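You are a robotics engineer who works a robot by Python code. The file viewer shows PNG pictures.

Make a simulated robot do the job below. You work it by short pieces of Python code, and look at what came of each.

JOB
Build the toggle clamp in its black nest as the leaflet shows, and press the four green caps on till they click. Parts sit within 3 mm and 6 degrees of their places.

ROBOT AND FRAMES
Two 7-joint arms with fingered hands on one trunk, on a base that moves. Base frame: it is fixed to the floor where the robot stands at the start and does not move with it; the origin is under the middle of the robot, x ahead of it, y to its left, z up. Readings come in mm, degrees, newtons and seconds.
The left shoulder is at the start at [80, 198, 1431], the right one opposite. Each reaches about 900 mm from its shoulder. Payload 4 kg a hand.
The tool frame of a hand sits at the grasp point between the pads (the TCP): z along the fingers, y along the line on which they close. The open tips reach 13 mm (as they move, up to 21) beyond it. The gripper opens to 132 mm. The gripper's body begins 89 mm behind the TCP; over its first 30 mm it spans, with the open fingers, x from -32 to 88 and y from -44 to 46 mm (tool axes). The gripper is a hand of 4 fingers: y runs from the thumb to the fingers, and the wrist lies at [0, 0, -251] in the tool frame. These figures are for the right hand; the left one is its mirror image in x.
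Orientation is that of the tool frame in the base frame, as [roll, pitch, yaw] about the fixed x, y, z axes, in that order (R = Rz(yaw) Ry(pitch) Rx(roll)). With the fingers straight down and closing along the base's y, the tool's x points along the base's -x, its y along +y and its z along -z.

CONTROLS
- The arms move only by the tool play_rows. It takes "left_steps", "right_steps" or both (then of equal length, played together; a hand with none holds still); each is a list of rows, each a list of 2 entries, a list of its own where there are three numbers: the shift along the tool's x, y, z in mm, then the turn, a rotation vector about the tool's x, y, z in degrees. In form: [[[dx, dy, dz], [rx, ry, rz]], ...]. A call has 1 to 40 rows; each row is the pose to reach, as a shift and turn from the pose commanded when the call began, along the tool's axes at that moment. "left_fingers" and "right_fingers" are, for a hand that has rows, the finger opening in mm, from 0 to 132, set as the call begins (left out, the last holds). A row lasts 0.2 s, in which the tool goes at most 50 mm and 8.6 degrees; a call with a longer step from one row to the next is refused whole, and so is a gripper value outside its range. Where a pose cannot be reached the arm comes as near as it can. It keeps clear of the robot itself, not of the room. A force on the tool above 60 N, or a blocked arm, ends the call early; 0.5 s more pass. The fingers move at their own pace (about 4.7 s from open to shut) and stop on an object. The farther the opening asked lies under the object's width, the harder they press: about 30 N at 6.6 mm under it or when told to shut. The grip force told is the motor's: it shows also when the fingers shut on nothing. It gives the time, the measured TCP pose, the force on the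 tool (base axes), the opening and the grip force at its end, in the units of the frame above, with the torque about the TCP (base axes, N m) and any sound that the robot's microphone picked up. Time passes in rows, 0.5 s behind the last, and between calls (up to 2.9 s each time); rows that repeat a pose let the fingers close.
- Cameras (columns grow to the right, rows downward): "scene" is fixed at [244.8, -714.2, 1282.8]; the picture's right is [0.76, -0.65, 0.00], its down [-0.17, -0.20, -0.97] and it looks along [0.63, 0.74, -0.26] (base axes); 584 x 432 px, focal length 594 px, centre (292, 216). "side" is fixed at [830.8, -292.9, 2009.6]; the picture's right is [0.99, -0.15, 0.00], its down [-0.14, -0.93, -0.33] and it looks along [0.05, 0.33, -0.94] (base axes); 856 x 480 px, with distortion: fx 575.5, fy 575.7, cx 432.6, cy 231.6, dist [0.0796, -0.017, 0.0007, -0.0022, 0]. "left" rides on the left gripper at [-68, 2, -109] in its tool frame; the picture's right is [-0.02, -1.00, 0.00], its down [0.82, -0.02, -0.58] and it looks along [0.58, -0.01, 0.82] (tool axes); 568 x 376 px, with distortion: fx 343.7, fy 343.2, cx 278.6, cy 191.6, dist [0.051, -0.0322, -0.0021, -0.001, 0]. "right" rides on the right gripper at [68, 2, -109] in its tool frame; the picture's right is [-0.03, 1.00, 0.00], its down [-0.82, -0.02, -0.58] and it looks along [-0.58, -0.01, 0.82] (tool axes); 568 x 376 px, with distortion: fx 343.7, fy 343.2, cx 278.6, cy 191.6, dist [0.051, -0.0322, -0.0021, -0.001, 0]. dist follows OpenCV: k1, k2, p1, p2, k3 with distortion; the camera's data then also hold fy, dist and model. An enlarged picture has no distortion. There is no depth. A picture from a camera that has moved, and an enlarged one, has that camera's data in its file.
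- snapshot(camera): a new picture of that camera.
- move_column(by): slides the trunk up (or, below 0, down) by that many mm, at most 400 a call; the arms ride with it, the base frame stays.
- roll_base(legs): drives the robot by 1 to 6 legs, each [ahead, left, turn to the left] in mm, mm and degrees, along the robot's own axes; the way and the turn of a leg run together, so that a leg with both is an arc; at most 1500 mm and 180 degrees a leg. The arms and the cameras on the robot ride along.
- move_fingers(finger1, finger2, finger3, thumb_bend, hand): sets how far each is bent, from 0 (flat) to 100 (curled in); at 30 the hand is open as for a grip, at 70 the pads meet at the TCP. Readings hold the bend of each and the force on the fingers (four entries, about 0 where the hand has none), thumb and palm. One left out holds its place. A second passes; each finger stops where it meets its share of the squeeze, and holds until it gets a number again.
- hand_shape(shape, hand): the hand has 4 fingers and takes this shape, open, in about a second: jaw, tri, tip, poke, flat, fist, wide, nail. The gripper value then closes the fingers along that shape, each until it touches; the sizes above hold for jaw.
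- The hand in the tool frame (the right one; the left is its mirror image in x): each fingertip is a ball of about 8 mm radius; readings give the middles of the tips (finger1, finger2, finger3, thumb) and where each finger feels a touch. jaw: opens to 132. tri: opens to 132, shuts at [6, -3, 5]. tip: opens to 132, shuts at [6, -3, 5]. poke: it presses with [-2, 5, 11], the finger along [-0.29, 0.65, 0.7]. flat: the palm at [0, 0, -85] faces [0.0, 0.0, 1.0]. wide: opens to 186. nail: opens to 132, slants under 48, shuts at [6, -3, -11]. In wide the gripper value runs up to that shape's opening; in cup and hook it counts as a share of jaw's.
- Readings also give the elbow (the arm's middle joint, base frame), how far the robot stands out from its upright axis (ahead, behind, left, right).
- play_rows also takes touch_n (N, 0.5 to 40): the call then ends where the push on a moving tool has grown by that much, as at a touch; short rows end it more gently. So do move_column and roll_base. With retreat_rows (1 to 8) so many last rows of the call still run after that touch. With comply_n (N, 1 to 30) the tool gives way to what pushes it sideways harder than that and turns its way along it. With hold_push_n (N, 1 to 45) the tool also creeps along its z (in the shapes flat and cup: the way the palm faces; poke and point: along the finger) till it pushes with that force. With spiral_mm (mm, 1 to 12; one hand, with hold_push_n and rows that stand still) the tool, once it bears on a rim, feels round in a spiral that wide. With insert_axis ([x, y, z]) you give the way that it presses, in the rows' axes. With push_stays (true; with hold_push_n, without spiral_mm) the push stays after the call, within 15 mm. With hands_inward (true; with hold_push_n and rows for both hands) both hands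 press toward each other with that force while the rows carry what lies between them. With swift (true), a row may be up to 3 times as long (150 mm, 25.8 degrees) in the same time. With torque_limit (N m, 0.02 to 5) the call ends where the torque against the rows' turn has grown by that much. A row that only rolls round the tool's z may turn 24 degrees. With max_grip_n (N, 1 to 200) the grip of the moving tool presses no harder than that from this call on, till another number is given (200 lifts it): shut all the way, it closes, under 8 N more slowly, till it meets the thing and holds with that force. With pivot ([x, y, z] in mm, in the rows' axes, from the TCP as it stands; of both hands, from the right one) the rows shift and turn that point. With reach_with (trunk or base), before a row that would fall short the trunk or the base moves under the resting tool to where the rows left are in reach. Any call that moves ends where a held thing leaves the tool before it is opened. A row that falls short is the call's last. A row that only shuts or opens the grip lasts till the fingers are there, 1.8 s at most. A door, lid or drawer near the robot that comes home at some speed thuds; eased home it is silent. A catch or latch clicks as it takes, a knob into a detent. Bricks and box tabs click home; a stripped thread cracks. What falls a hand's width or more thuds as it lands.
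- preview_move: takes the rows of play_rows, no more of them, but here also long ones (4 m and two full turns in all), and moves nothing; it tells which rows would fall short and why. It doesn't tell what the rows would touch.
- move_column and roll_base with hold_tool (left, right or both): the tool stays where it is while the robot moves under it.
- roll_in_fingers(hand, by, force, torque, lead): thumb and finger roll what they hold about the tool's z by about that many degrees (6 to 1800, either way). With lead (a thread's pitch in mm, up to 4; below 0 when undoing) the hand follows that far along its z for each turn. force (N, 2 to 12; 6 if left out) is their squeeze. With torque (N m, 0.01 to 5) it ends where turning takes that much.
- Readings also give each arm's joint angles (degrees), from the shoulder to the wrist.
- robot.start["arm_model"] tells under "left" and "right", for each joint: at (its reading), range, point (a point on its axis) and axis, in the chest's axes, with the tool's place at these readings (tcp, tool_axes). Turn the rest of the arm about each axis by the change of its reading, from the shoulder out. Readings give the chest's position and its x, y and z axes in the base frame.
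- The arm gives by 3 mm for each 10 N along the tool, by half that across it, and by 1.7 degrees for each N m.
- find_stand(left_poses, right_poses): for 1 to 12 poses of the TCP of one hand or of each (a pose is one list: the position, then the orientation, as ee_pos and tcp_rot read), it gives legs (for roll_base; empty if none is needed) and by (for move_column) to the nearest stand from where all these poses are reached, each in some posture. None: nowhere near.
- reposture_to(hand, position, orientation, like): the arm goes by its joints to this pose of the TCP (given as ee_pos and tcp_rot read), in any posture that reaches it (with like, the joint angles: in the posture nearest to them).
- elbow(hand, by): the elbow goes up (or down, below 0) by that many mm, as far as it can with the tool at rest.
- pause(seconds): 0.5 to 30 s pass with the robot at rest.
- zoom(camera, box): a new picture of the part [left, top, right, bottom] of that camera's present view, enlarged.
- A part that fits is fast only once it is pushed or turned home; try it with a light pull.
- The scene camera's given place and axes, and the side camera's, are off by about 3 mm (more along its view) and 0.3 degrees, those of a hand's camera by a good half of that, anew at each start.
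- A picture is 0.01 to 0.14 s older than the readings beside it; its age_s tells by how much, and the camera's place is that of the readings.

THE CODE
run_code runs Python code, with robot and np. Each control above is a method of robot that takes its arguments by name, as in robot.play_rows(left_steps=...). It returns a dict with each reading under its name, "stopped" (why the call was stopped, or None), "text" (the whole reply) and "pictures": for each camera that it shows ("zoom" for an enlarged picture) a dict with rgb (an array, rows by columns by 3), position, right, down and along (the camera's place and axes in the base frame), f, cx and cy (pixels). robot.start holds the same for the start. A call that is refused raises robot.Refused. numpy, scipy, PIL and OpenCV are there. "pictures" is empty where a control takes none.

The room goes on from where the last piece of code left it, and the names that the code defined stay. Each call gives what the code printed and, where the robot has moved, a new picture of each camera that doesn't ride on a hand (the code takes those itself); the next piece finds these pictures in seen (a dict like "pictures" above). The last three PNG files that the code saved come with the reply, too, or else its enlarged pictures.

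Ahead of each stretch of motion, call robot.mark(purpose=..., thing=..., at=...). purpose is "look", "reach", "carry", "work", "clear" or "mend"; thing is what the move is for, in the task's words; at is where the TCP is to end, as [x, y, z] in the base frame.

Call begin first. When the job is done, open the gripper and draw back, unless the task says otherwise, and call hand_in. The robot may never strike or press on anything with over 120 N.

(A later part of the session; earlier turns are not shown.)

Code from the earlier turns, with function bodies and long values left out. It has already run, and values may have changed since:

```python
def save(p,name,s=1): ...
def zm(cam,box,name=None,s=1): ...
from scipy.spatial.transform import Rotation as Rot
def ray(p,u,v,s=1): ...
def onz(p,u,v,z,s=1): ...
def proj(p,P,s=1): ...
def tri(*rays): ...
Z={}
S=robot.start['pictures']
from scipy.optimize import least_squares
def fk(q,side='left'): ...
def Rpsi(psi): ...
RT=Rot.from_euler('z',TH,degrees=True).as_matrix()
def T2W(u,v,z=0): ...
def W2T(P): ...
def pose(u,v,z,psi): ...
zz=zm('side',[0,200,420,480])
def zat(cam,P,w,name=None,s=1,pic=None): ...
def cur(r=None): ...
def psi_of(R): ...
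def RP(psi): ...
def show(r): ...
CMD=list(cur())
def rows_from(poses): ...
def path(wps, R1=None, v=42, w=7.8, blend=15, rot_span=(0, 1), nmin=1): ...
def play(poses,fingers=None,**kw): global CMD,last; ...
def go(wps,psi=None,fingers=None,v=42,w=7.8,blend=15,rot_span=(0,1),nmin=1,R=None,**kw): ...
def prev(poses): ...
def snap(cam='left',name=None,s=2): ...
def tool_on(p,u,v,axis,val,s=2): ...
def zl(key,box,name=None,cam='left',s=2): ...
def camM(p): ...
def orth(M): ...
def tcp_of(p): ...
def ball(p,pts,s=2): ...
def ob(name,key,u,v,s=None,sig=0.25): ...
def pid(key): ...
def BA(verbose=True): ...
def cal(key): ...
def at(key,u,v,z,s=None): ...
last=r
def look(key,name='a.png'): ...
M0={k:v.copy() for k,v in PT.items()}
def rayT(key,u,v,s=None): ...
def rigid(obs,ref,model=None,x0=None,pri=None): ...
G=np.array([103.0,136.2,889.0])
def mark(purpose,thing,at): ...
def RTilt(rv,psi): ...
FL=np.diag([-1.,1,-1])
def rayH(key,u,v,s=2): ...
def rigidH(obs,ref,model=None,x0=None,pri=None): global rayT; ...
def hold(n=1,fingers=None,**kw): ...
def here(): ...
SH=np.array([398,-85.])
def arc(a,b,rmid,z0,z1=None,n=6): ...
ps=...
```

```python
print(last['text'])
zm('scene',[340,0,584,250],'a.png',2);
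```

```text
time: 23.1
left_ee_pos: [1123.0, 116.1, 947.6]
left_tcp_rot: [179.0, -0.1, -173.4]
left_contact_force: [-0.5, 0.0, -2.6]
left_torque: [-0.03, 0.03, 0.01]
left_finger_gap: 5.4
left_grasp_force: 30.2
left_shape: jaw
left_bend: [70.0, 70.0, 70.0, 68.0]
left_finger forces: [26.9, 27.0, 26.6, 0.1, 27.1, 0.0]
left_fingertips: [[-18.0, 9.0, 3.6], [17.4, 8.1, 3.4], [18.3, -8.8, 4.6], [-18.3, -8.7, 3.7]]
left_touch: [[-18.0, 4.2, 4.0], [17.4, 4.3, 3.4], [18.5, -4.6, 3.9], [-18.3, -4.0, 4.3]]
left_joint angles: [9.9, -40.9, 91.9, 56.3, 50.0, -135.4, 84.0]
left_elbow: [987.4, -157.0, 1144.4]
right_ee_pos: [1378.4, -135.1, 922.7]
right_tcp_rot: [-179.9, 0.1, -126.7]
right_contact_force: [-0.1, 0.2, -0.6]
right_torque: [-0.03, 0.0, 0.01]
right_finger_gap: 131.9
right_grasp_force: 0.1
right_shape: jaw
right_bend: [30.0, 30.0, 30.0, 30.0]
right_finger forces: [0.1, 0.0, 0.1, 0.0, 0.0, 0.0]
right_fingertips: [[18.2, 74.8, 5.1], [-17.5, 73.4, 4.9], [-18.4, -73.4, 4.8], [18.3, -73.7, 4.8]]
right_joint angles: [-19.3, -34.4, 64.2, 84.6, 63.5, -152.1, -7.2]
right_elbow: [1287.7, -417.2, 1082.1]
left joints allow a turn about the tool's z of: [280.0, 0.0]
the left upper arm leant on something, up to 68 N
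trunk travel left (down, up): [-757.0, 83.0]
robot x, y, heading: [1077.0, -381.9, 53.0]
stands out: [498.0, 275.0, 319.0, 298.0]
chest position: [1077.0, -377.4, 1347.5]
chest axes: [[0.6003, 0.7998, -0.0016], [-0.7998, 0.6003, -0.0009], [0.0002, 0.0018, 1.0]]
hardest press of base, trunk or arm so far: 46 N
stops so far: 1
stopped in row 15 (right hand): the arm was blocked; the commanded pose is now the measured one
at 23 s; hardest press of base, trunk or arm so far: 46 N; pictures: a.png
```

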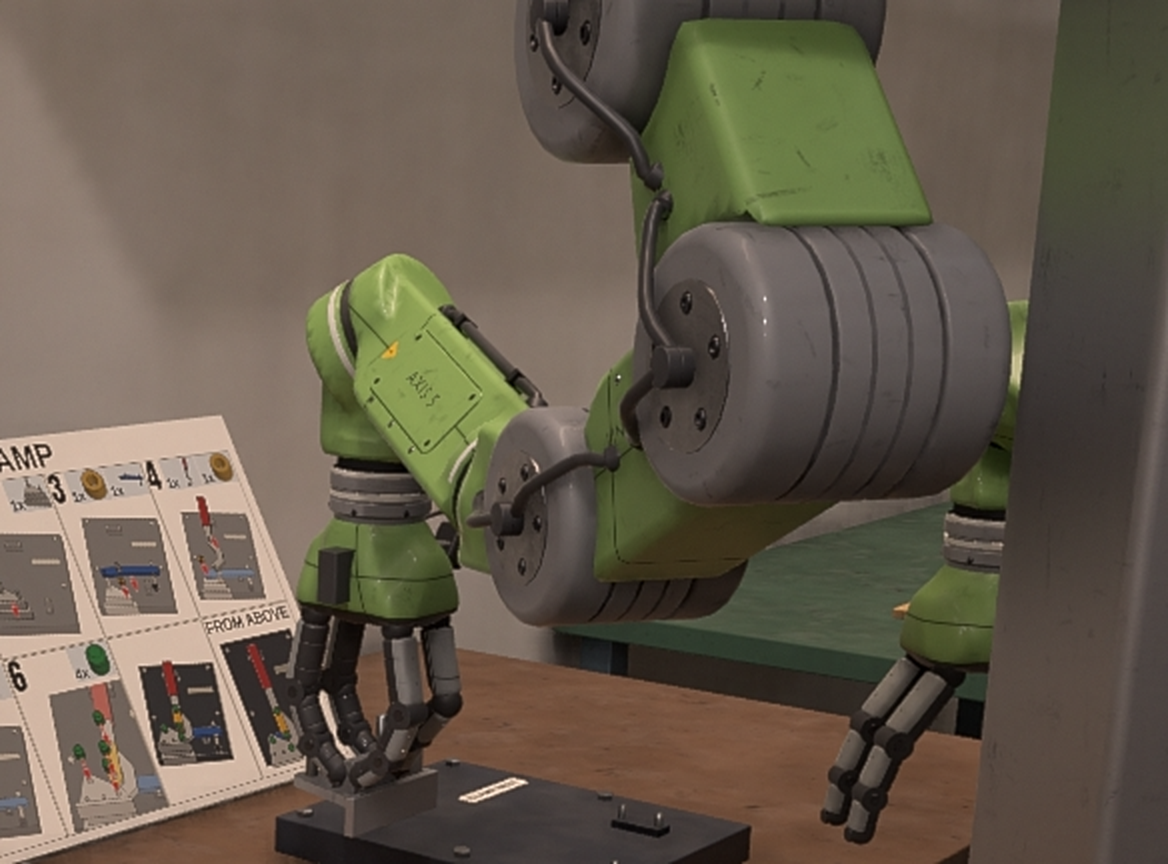

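```python
for uv in [(338,160),(428,160)]: print('left cam col foot',onz(S['left'],*uv,255))
for uv in [(325,590),(327,490),(222,610)]: print('side col foot',onz(zz,*uv,255,1.5))
for z in [900,1000,1100]: print(z,onz(zz,0,600,z,1.5),onz(zz,0,240,z,1.5))
save(S['left'],'a.png',2)
zm('scene',[420,0,584,432],'b.png',2);
```

```text
left cam col foot [-80.3  128.44 255.  ]
left cam col foot [ -74.62 -126.11  255.  ]
side col foot [ -71.1  -138.46  255.  ]
side col foot [-72.05 -29.73 255.  ]
side col foot [-183.03 -142.64  255.  ]
900 [  35.58 -167.8   900.  ] [  9.65  96.73 900.  ]
1000 [ 107.25 -179.08 1000.  ] [  83.66   61.62 1000.  ]
1100 [ 178.91 -190.35 1100.  ] [ 157.66   26.5  1100.  ]
at 23 s; hardest press of base, trunk or arm so far: 46 N; pictures: a.png, b.png
```

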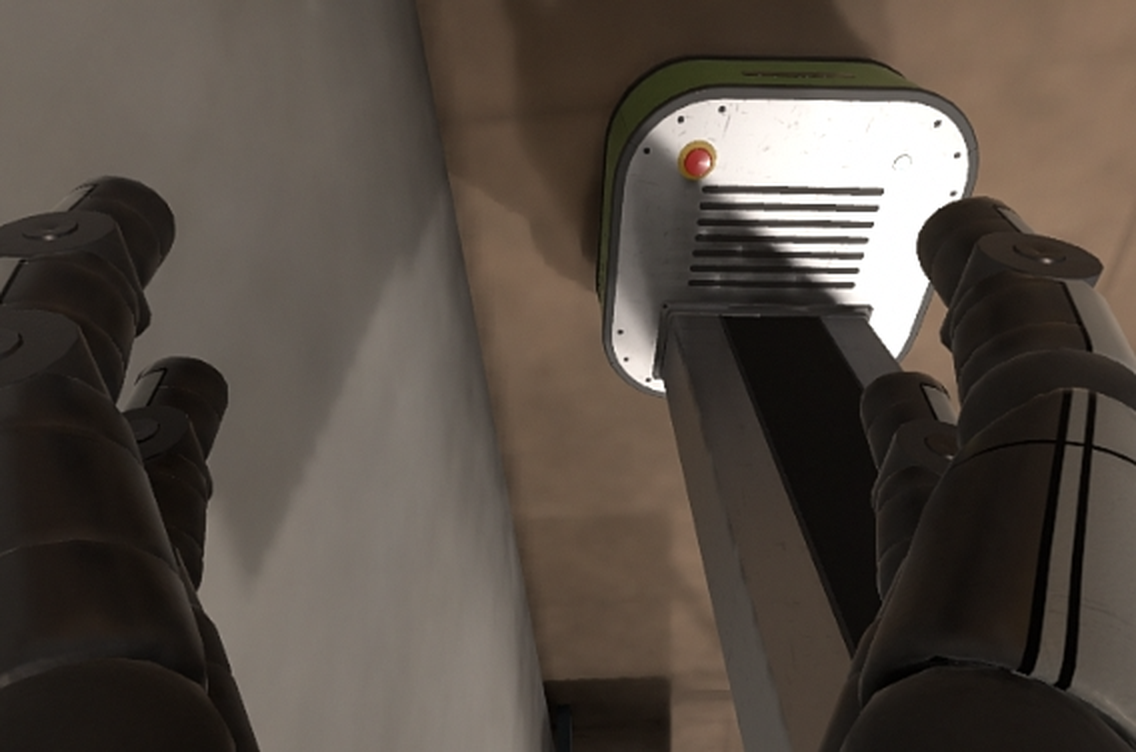

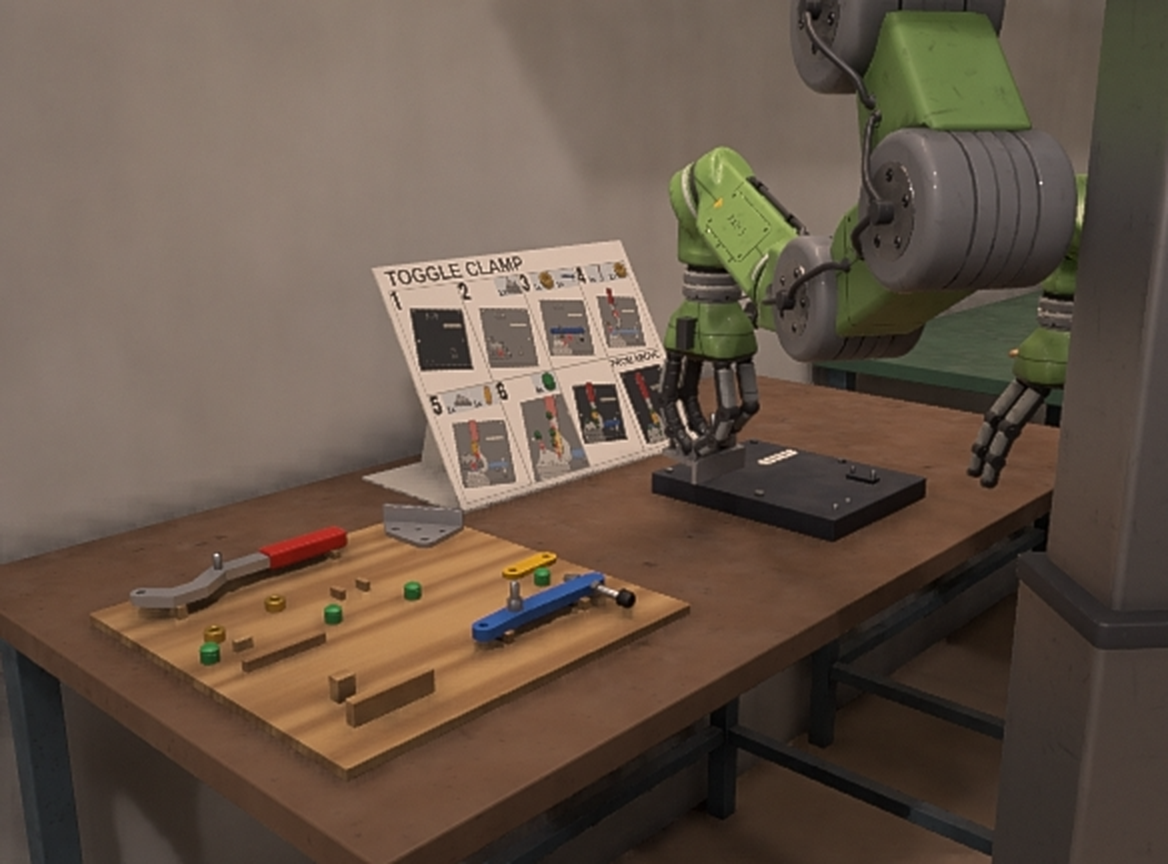

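```python
def pol(rr,a,z): return (*(SH+rr*np.array([np.cos(np.radians(a)),np.sin(np.radians(a))])),z)
ps=path([pol(392,55.5,944),pol(402,48,940),pol(392,39,936),(711.5,96,930),(711.5,97,905)],RTilt([1.4,0,0],-0.2),blend=10,v=26);prev(ps)
mark('carry','base bracket with the two pins',(711.7,100.9,890))
r=play(ps)
look('l6');zl('s6',[330,200,430,275],'b.png','scene');zl('t6',[550,180,692,260],'c.png','side',1.5);
```

```text
every row is in reach
left fingertips at the last pose, as now bent (base frame): [[1272.0, 31.0, 901.0], [1236.0, 26.0, 901.0], [1238.0, 9.0, 901.0], [1274.0, 14.0, 901.0]]
t 26.4 T [711.38  97.99 905.2 ] psi 0.00 tilt [-0.3  1.6] F [-0.38 -0.66 -3.4 ] M [-0.03  0.03  0.04] gap 5.4 grip 30.3 stop None
  tips [[-18.0, 9.0, 3.6], [17.4, 8.1, 3.4], [18.3, -8.8, 4.6], [-18.3, -8.7, 3.7]] ff [26.9, 27.1, 26.8, 0.0, 27.3, 0.1] q [-17.1, -38.0, 89.4, 49.2, 42.1, -124.6, 104.0]
   ['left_touch: [[-17.8, 3.8, 4.0], [17.8, 3.5, 4.4], [17.9, -4.7, 4.4], [-18.3, -3.6, 3.5]]', "left joints allow a turn about the tool's z of: [300.0, -70.0]", 'hardest press of base, trunk or arm so far: 46 N', 'stops so far: 1']
  cmd [711.5  97.  905. ] -0.20
tcp [710.42  97.62 904.36] psi 0.14 tilt [-0.39  1.41] cmd [711.5  97.  905. ]
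at 26 s; hardest press of base, trunk or arm so far: 46 N; pictures: scene, side, a.png, b.png, c.png
```

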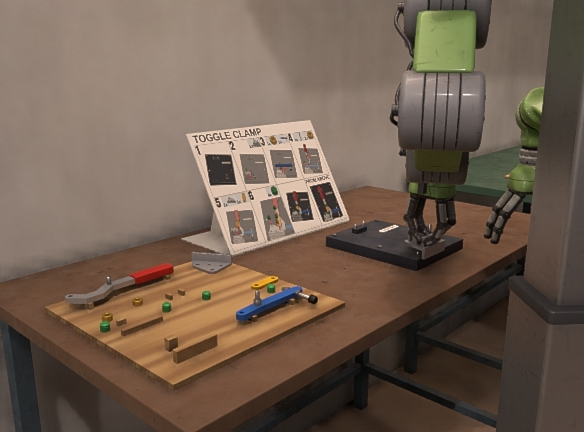

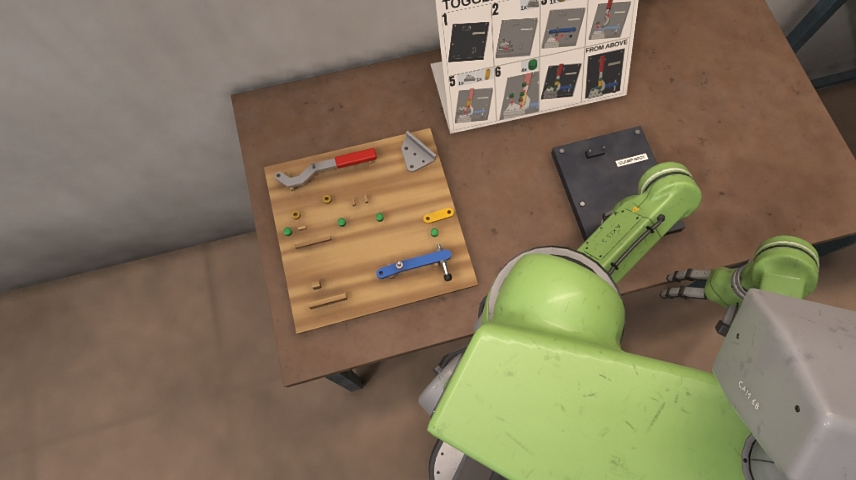

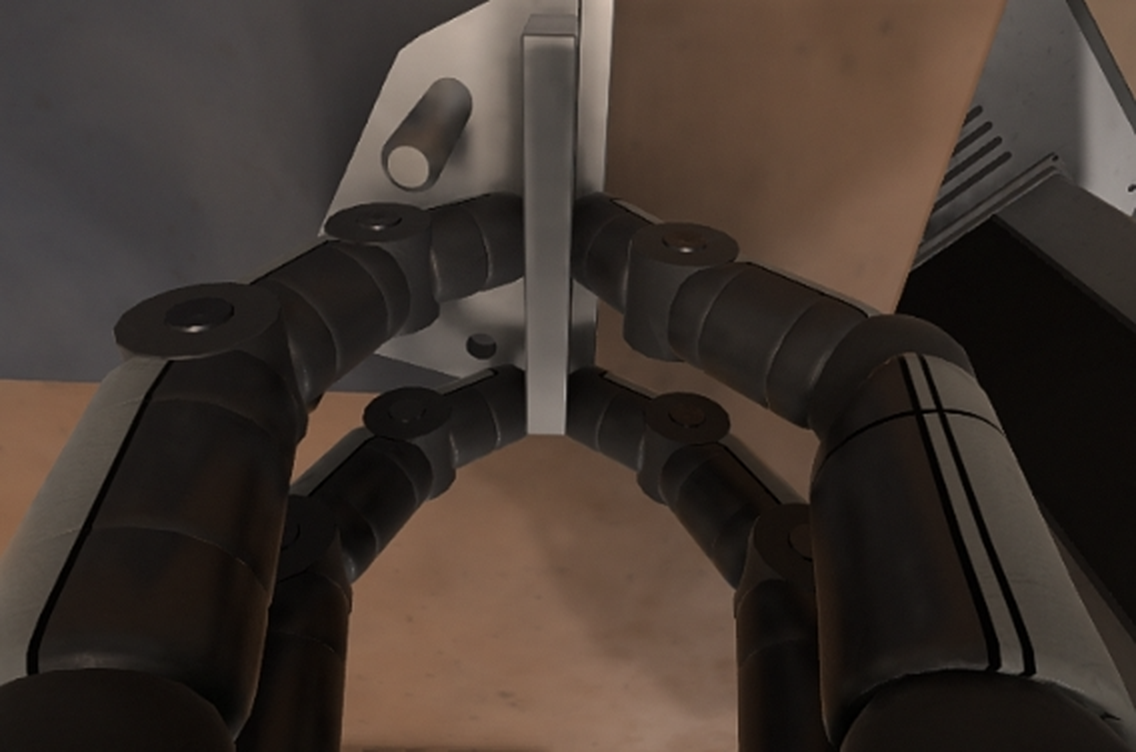

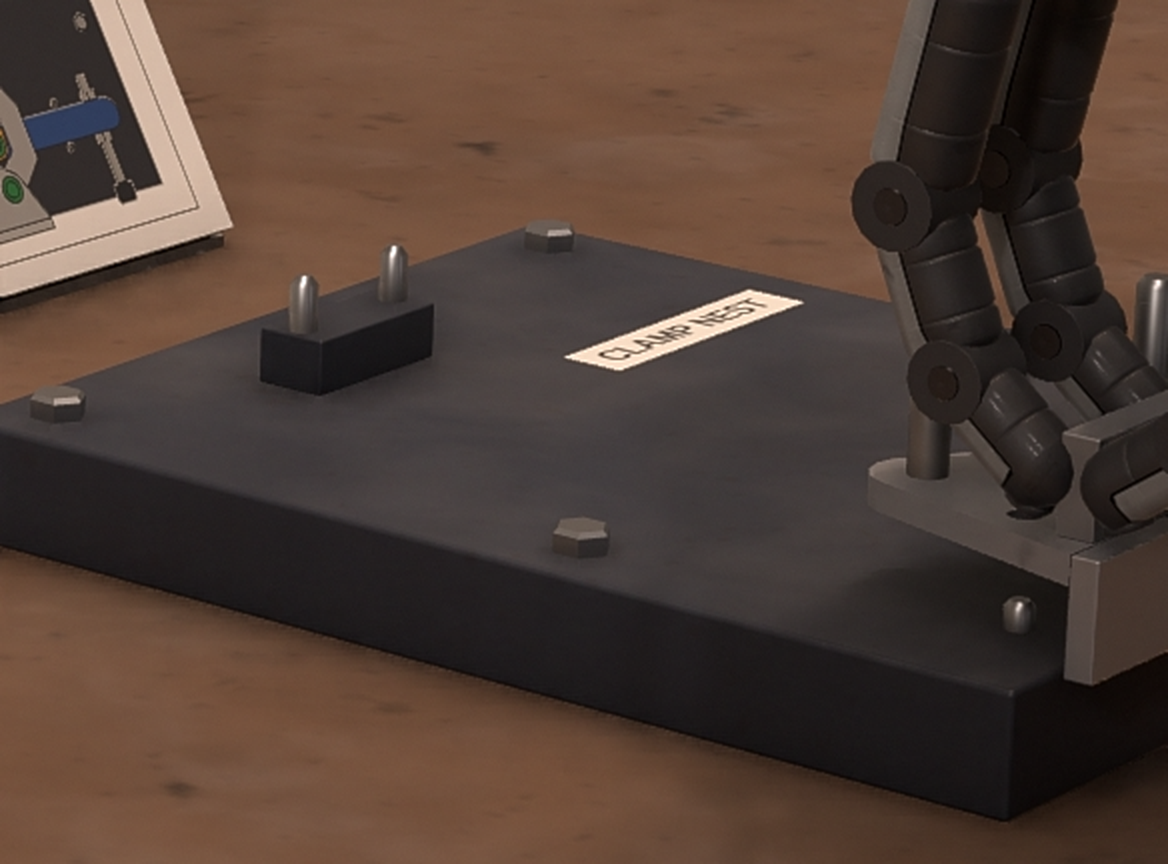

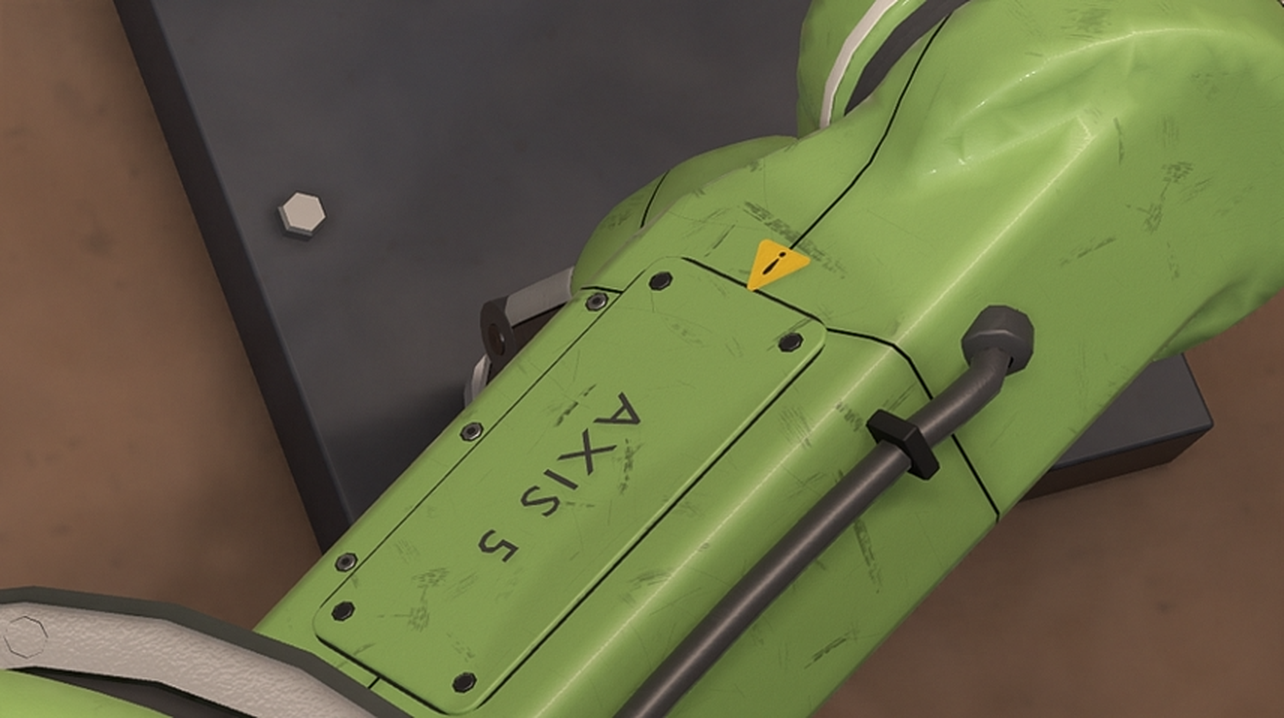

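```python
NB=[385,205,482,277]
zl('s6',NB,'a.png','scene');zl('l6a',[0,60,300,260],'b.png');snap('right','c.png',1.3);
```

```text
at 26 s; hardest press of base, trunk or arm so far: 46 N; pictures: a.png, b.png, c.png
```

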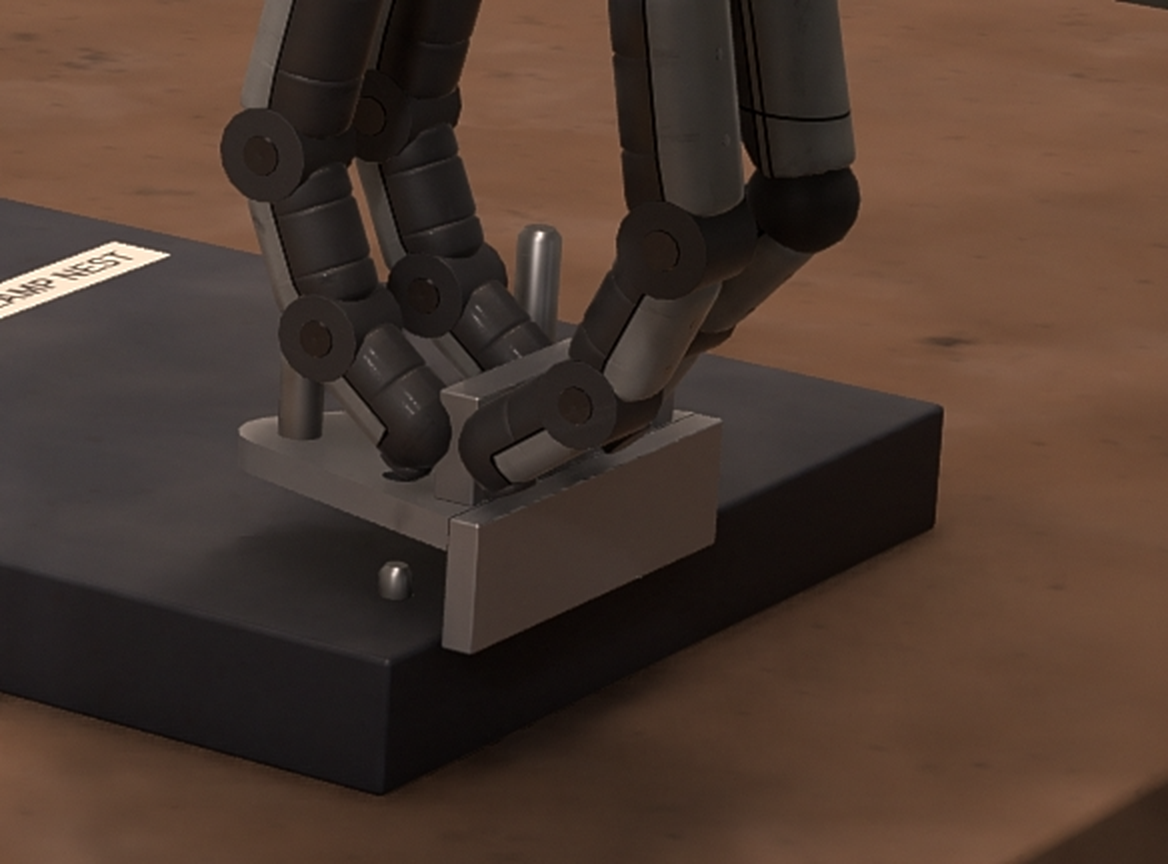

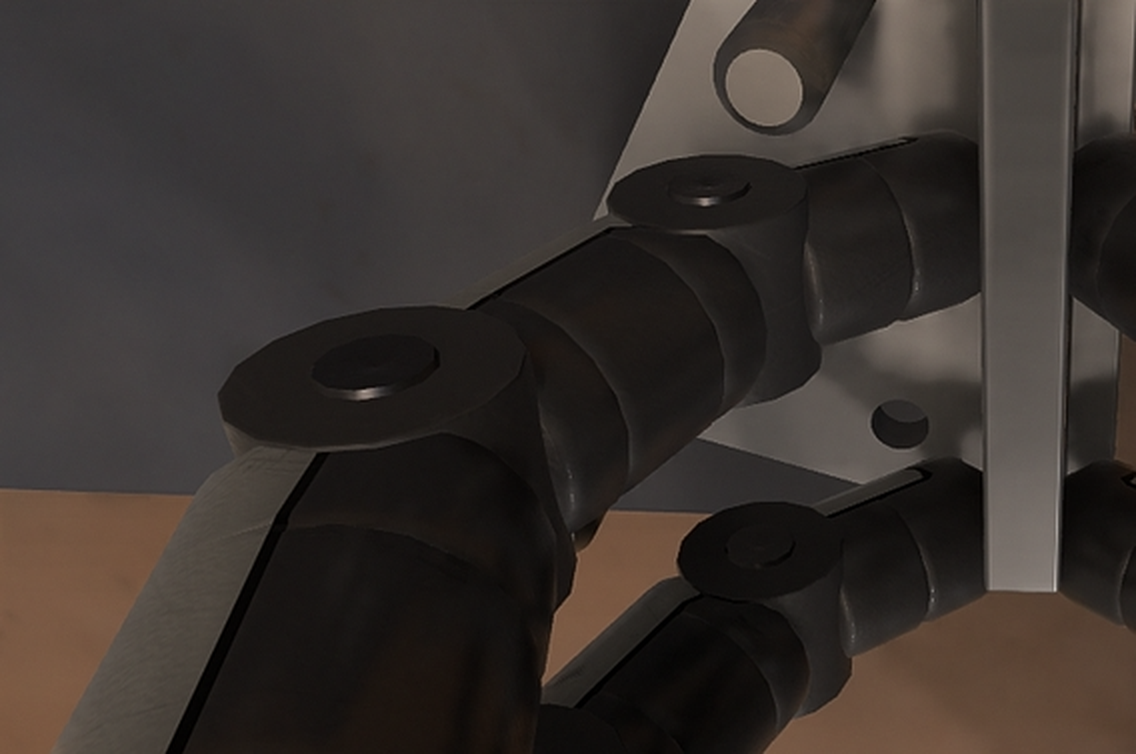

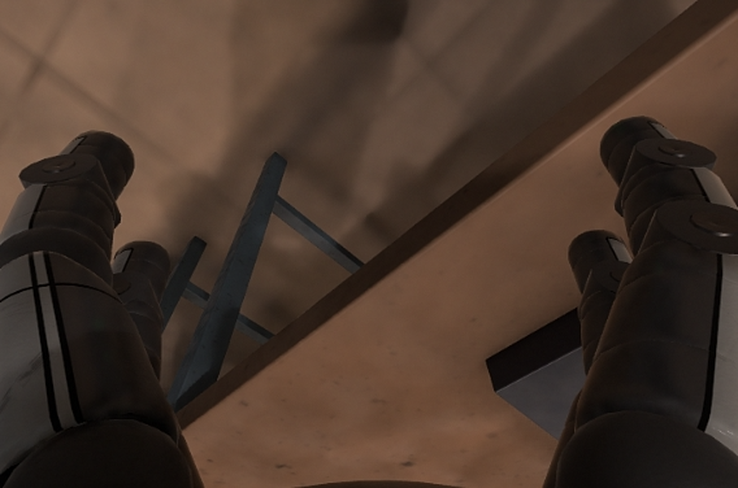

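```python
def hand_prior(key):
    p1,R1=tcp_of(Z[key]);p2,R2=cur(Z[key]['r'])
    return W2T((p1+p2)/2),RT.T@orth(R1+R2)@FL
def joint(obs,ref=None,model=None,psi0=0,level=None,inhand=None):
    model=model or M0;key=[o[2] for o in obs if o[2][0]=='l'][0];p0,R0=hand_prior(key)
    rs=[(rayH if o[2][0]=='l' else rayT)(*o[2:]) for o in obs]
    def un(x): return p0+x[:3],Rot.from_rotvec(x[3:6],degrees=True).as_matrix()@R0,p0+x[6:9],Rot.from_rotvec(x[9:],degrees=True).as_matrix()@Rot.from_euler('z',psi0,degrees=True).as_matrix()
    def f(x,full=False):
        p,R,q,Q=un(x);E=[]
        for o,(c,d) in zip(obs,rs):
            sg=0.2
            if o[2][0]=='l': c=p+R@c;d=R@d;sg=0.12
            if o[0]=='L':
                ax,val,z=o[1];E.append(np.array([((c+d*(z-c[2])/d[2])[ax]-val)/0.25]));continue
            X=Q@(model[o[1]]-ref)+q if o[0]=='P' else np.array(ST[o[1]] if isinstance(o[1],str) else o[1])
            E.append(np.cross(X-c,d)/sg)
        if full: return [round(float(np.linalg.norm(e)),1) for e in E]
        E+=[x[:3]/0.6,x[3:6]/0.12,x[6:]*1e-4]
        if level: E.append(x[9:11]/level)
        if inhand: E.append(inhand(R.T@(q-p),R.T@Q))
        return np.concatenate(E)
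    s=least_squares(f,np.zeros(12));p,R,q,Q=un(s.x)
    print('hand',p,'d',s.x[:6],'cmd',here(),'res/sig',f(s.x,True))
    if ref is None: return p,R
    print('part',q,'rot',s.x[9:],'in hand',R.T@(q-p),Rot.from_matrix(R.T@Q).as_rotvec(degrees=True))
    return (lambda X:Q@(np.array(X)-ref)+q),p,R
ST={k:M0[k] for k in ['np1','np2','na1','na2','nh1','nh2','boltL','boltR','n_fl','n_fr','n_bl']}
NL=(0,666.75,864.0)
Tb,p,R=joint([('P','pinB','l6a',764,87.5),('P','rib_fr','l6',576,36),('P','rib_br','l6',523,34),('P','rib_fl','l6a',1058,592),('P','rib_bl','l6a',987,590),('P','bh1','l6a',900,424),('L',NL,'l6a',10,489),('L',NL,'l6a',180,495),('L',NL,'l6a',610,510),('L',NL,'l6a',700,513),('P','pinB','s6',540,227),('P','rib_bl','s6',442,389),('P','fl_fl','s6',477,524),('P','fl_fr','s6',722,419)],G)
print(ST['np1']-Tb(M0['bh1']),ST['np2']-Tb(M0['bh2']),proj(cal('s6'),T2W(*ST['np1']),2))
```

```text
hand [711.32 100.18 905.48] d [ 0.42  2.38  0.7  -0.02 -0.01  0.01] cmd [711.5  97.  905. ] res/sig [0.2, 1.0, 0.5, 1.5, 1.4, 0.4, 0.0, 0.1, 0.4, 0.3, 0.7, 1.0, 0.9, 0.8]
part [712.56 100.57 901.46] rot [-0.04  0.64  0.29] in hand [ 1.26  0.28 -4.02] [-1.53  0.31  0.21]
[  0.33   0.24 -16.8 ] [  0.47   0.11 -16.51] [[395.6  564.52]]
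at 26 s; hardest press of base, trunk or arm so far: 46 N; pictures: none, as the robot has not moved
```

```python
h=here()
r=go([h+[0.15,0.1,-4],h+[0.15,0.1,-17.5]],R=RTilt([1.4,-0.5,0],-0.45),v=4,blend=1,rot_span=(0,0.3),touch_n=5)
look('l7');zl('s7',NB,'b.png','scene');zl('l7a',[150,110,330,230],'c.png');
```

```text
t 28.0 T [710.13  98.53 888.4 ] psi 0.00 tilt [-0.   1.8] F [ 0.03 -0.61  0.3 ] M [-0.01 -0.03 -0.01] gap 5.5 grip 30.3 stop None
  tips [[-18.0, 9.0, 3.6], [17.4, 8.1, 3.4], [18.3, -8.8, 4.6], [-18.3, -8.7, 3.7]] ff [27.1, 27.4, 26.7, 0.0, 28.0, 0.0] q [-17.2, -37.0, 86.0, 50.7, 40.6, -122.3, 102.6]
   ['left_touch: [[-17.8, 3.8, 4.5], [17.3, 4.1, 4.4], [17.7, -3.8, 4.1], [-18.8, -4.1, 4.2]]', "left joints allow a turn about the tool's z of: [300.0, -70.0]", 'hardest press of base, trunk or arm so far: 46 N', 'stops so far: 1']
  cmd [711.65  97.1  887.5 ] -0.46
tcp [710.5   99.22 889.29] psi 0.15 tilt [0.01 1.74] cmd [711.65  97.1  887.5 ]
at 28 s; hardest press of base, trunk or arm so far: 46 N; pictures: scene, side, a.png, b.png, c.png
```

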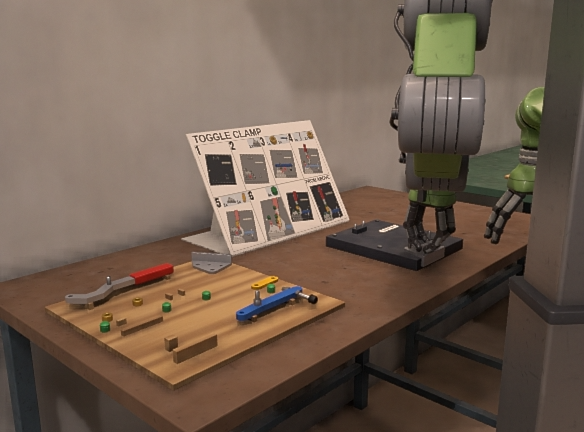

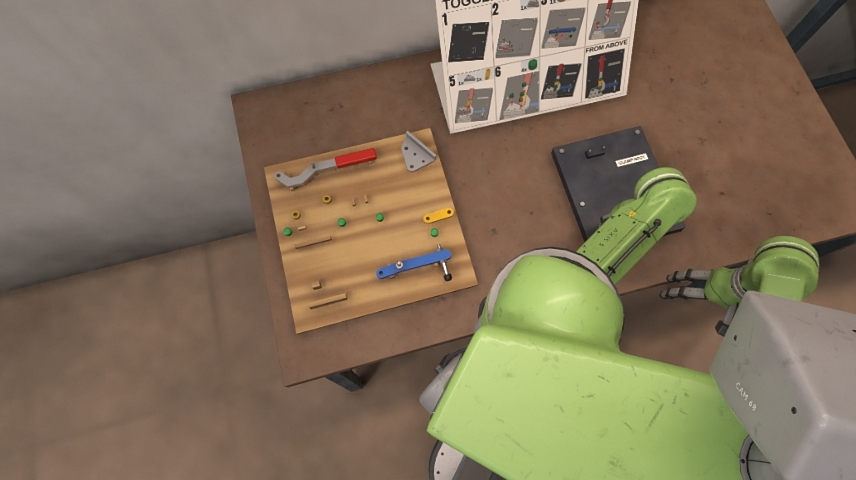

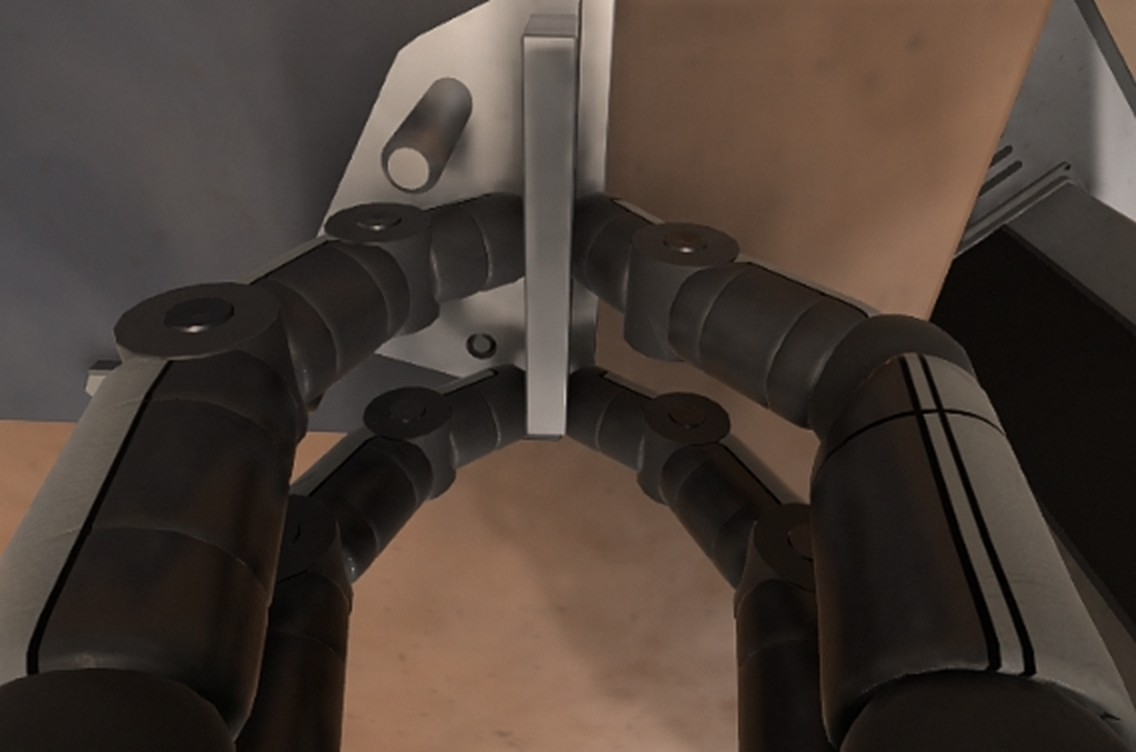

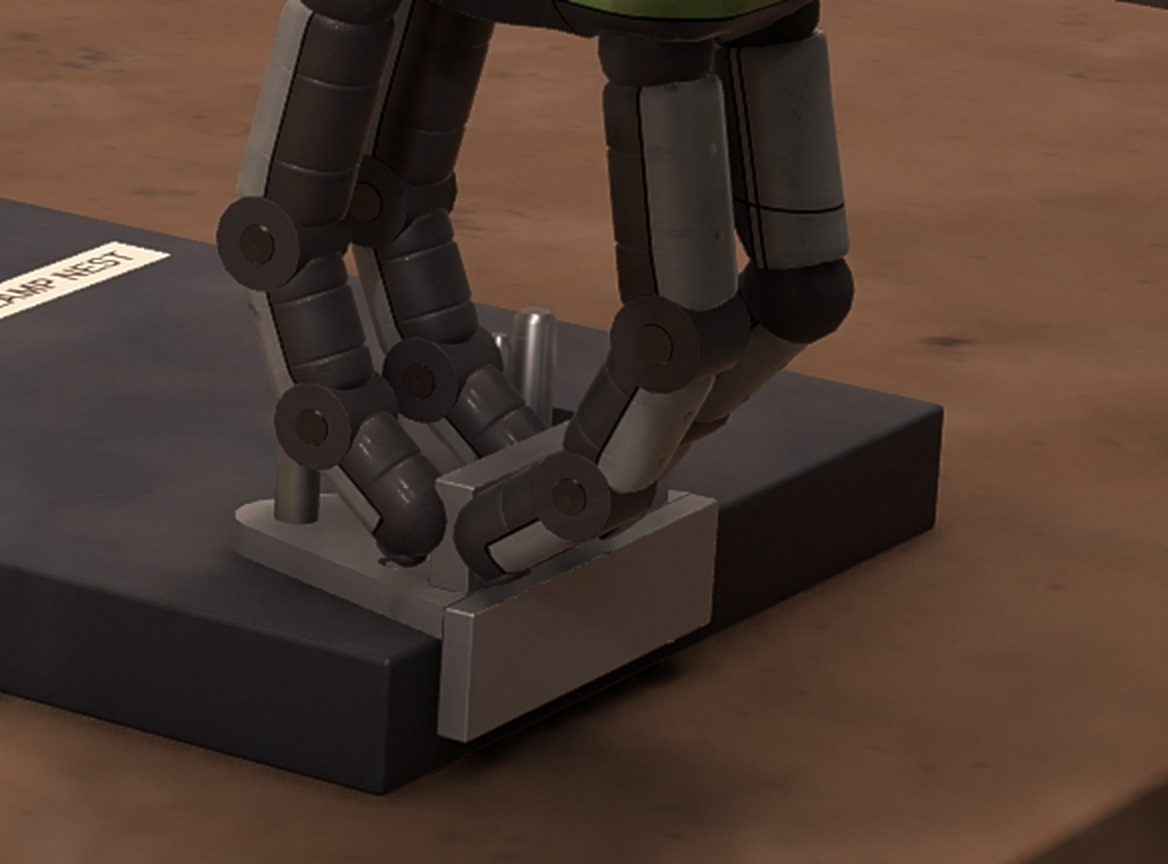

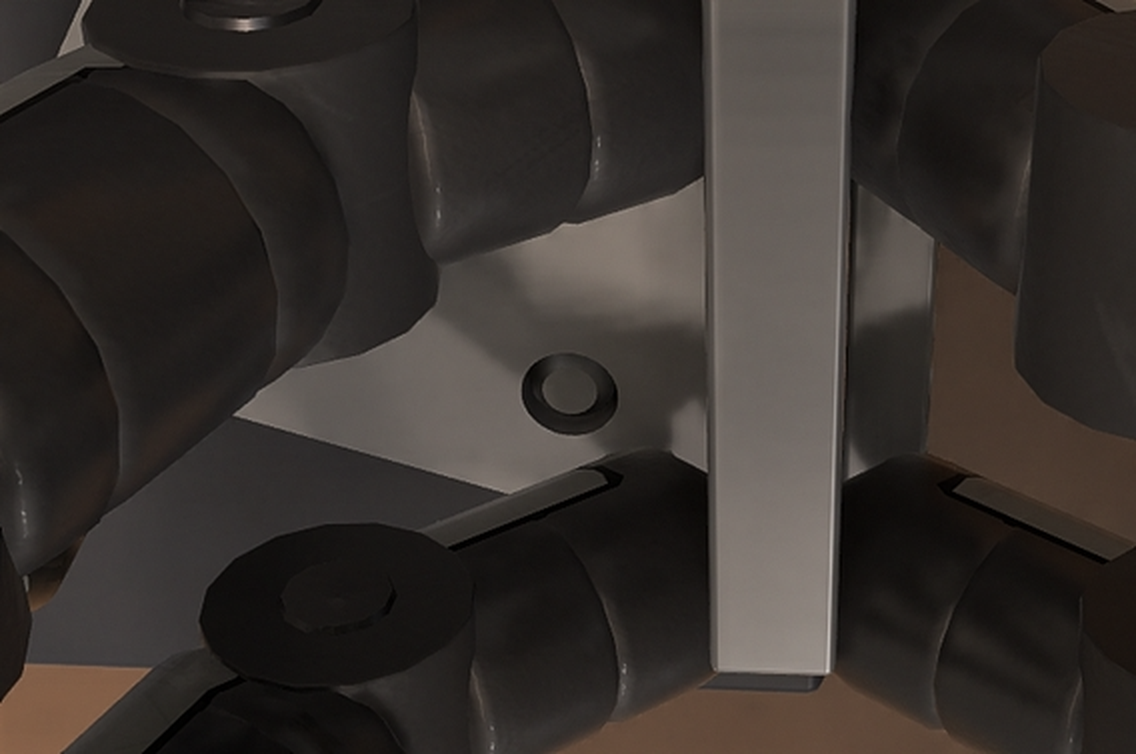

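```python
Tb,p,R=joint([('P','pinB','l7',408,169),('P','rib_fr','l7',576,38),('P','rib_br','l7',523,36),('P','rib_fl','l7a',832,674),('P','rib_bl','l7a',713,671),('P','bh1','l7a',569.5,393.5),('S','np1','l7a',569,392),('S','n_fl','l7a',819,690),('L',NL,'l7',10,419.5),('L',NL,'l7a',20,664),('L',NL,'l7a',140,667),('P','pinB','s7',535.5,310),('P','rib_bl','s7',438,478),('P','fl_fl','s7',473,614),('P','fl_fr','s7',718,500)],G)
mark('clear','base bracket with the two pins',(712,105,940))
h=here();r=play([(T2W(*(h+[-0.4,0.3,1])),CMD[1])],15)
r=go([h+[-0.6,0.3,30],(714,108,942)],0,v=18,blend=4,rot_span=(0.5,1))
look('l8');zl('s8',NB,'b.png','scene')
```

```text
hand [711.65 100.25 889.28] d [ 1.34  1.37  0.44  0.04  0.05 -0.06] cmd [711.65  97.1  887.5 ] res/sig [0.5, 1.1, 0.8, 1.6, 1.9, 0.5, 0.1, 1.4, 0.8, 1.5, 0.8, 0.5, 1.9, 0.2, 0.6]
part [712.79 100.63 885.21] rot [ 0.1  -0.02  0.21] in hand [ 1.14  0.25 -4.08] [-1.71 -0.06  0.19]
t 28.8 T [712.07  97.   887.9 ] psi 0.00 tilt [-0.1  1.8] F [ 0.4  -0.05  0.9 ] M [-0.01  0.    0.01] gap 11.9 grip 0.2 stop None
  tips [[-18.0, 11.7, 4.7], [18.6, 10.8, 5.3], [17.6, -11.5, 4.2], [-18.0, -11.7, 4.9]] ff [0.1, 0.1, 0.2, 0.0, 0.0, 0.0] q [-17.2, -37.0, 85.9, 50.6, 40.6, -122.3, 102.7]
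   ["left joints allow a turn about the tool's z of: [300.0, -70.0]", 'hardest press of base, trunk or arm so far: 46 N', 'stops so far: 1']
  cmd [711.25  97.4  888.5 ] -0.46
t 30.4 T [713.77 109.08 942.4 ] psi 0.10 tilt [-0.3  0.4] F [ 0.03 -0.61  0.  ] M [-0.03 -0.03  0.02] gap 15.5 grip 0.1 stop None
  tips [[-18.8, 14.9, 5.1], [18.4, 14.9, 5.4], [18.7, -14.6, 4.9], [-17.3, -14.6, 4.8]] ff [0.0, 0.0, 0.0, 0.1, 0.0, 0.1] q [-15.1, -35.3, 93.3, 47.6, 49.0, -133.8, 108.1]
   ["left joints allow a turn about the tool's z of: [300.0, -60.0]", 'hardest press of base, trunk or arm so far: 46 N', 'stops so far: 1']
  cmd [714. 108. 942.] -0.00
tcp [714.49 109.25 941.72] psi 0.25 tilt [-0.36  0.37] cmd [714. 108. 942.]
at 30 s; hardest press of base, trunk or arm so far: 46 N; pictures: scene, side, a.png, b.png
```

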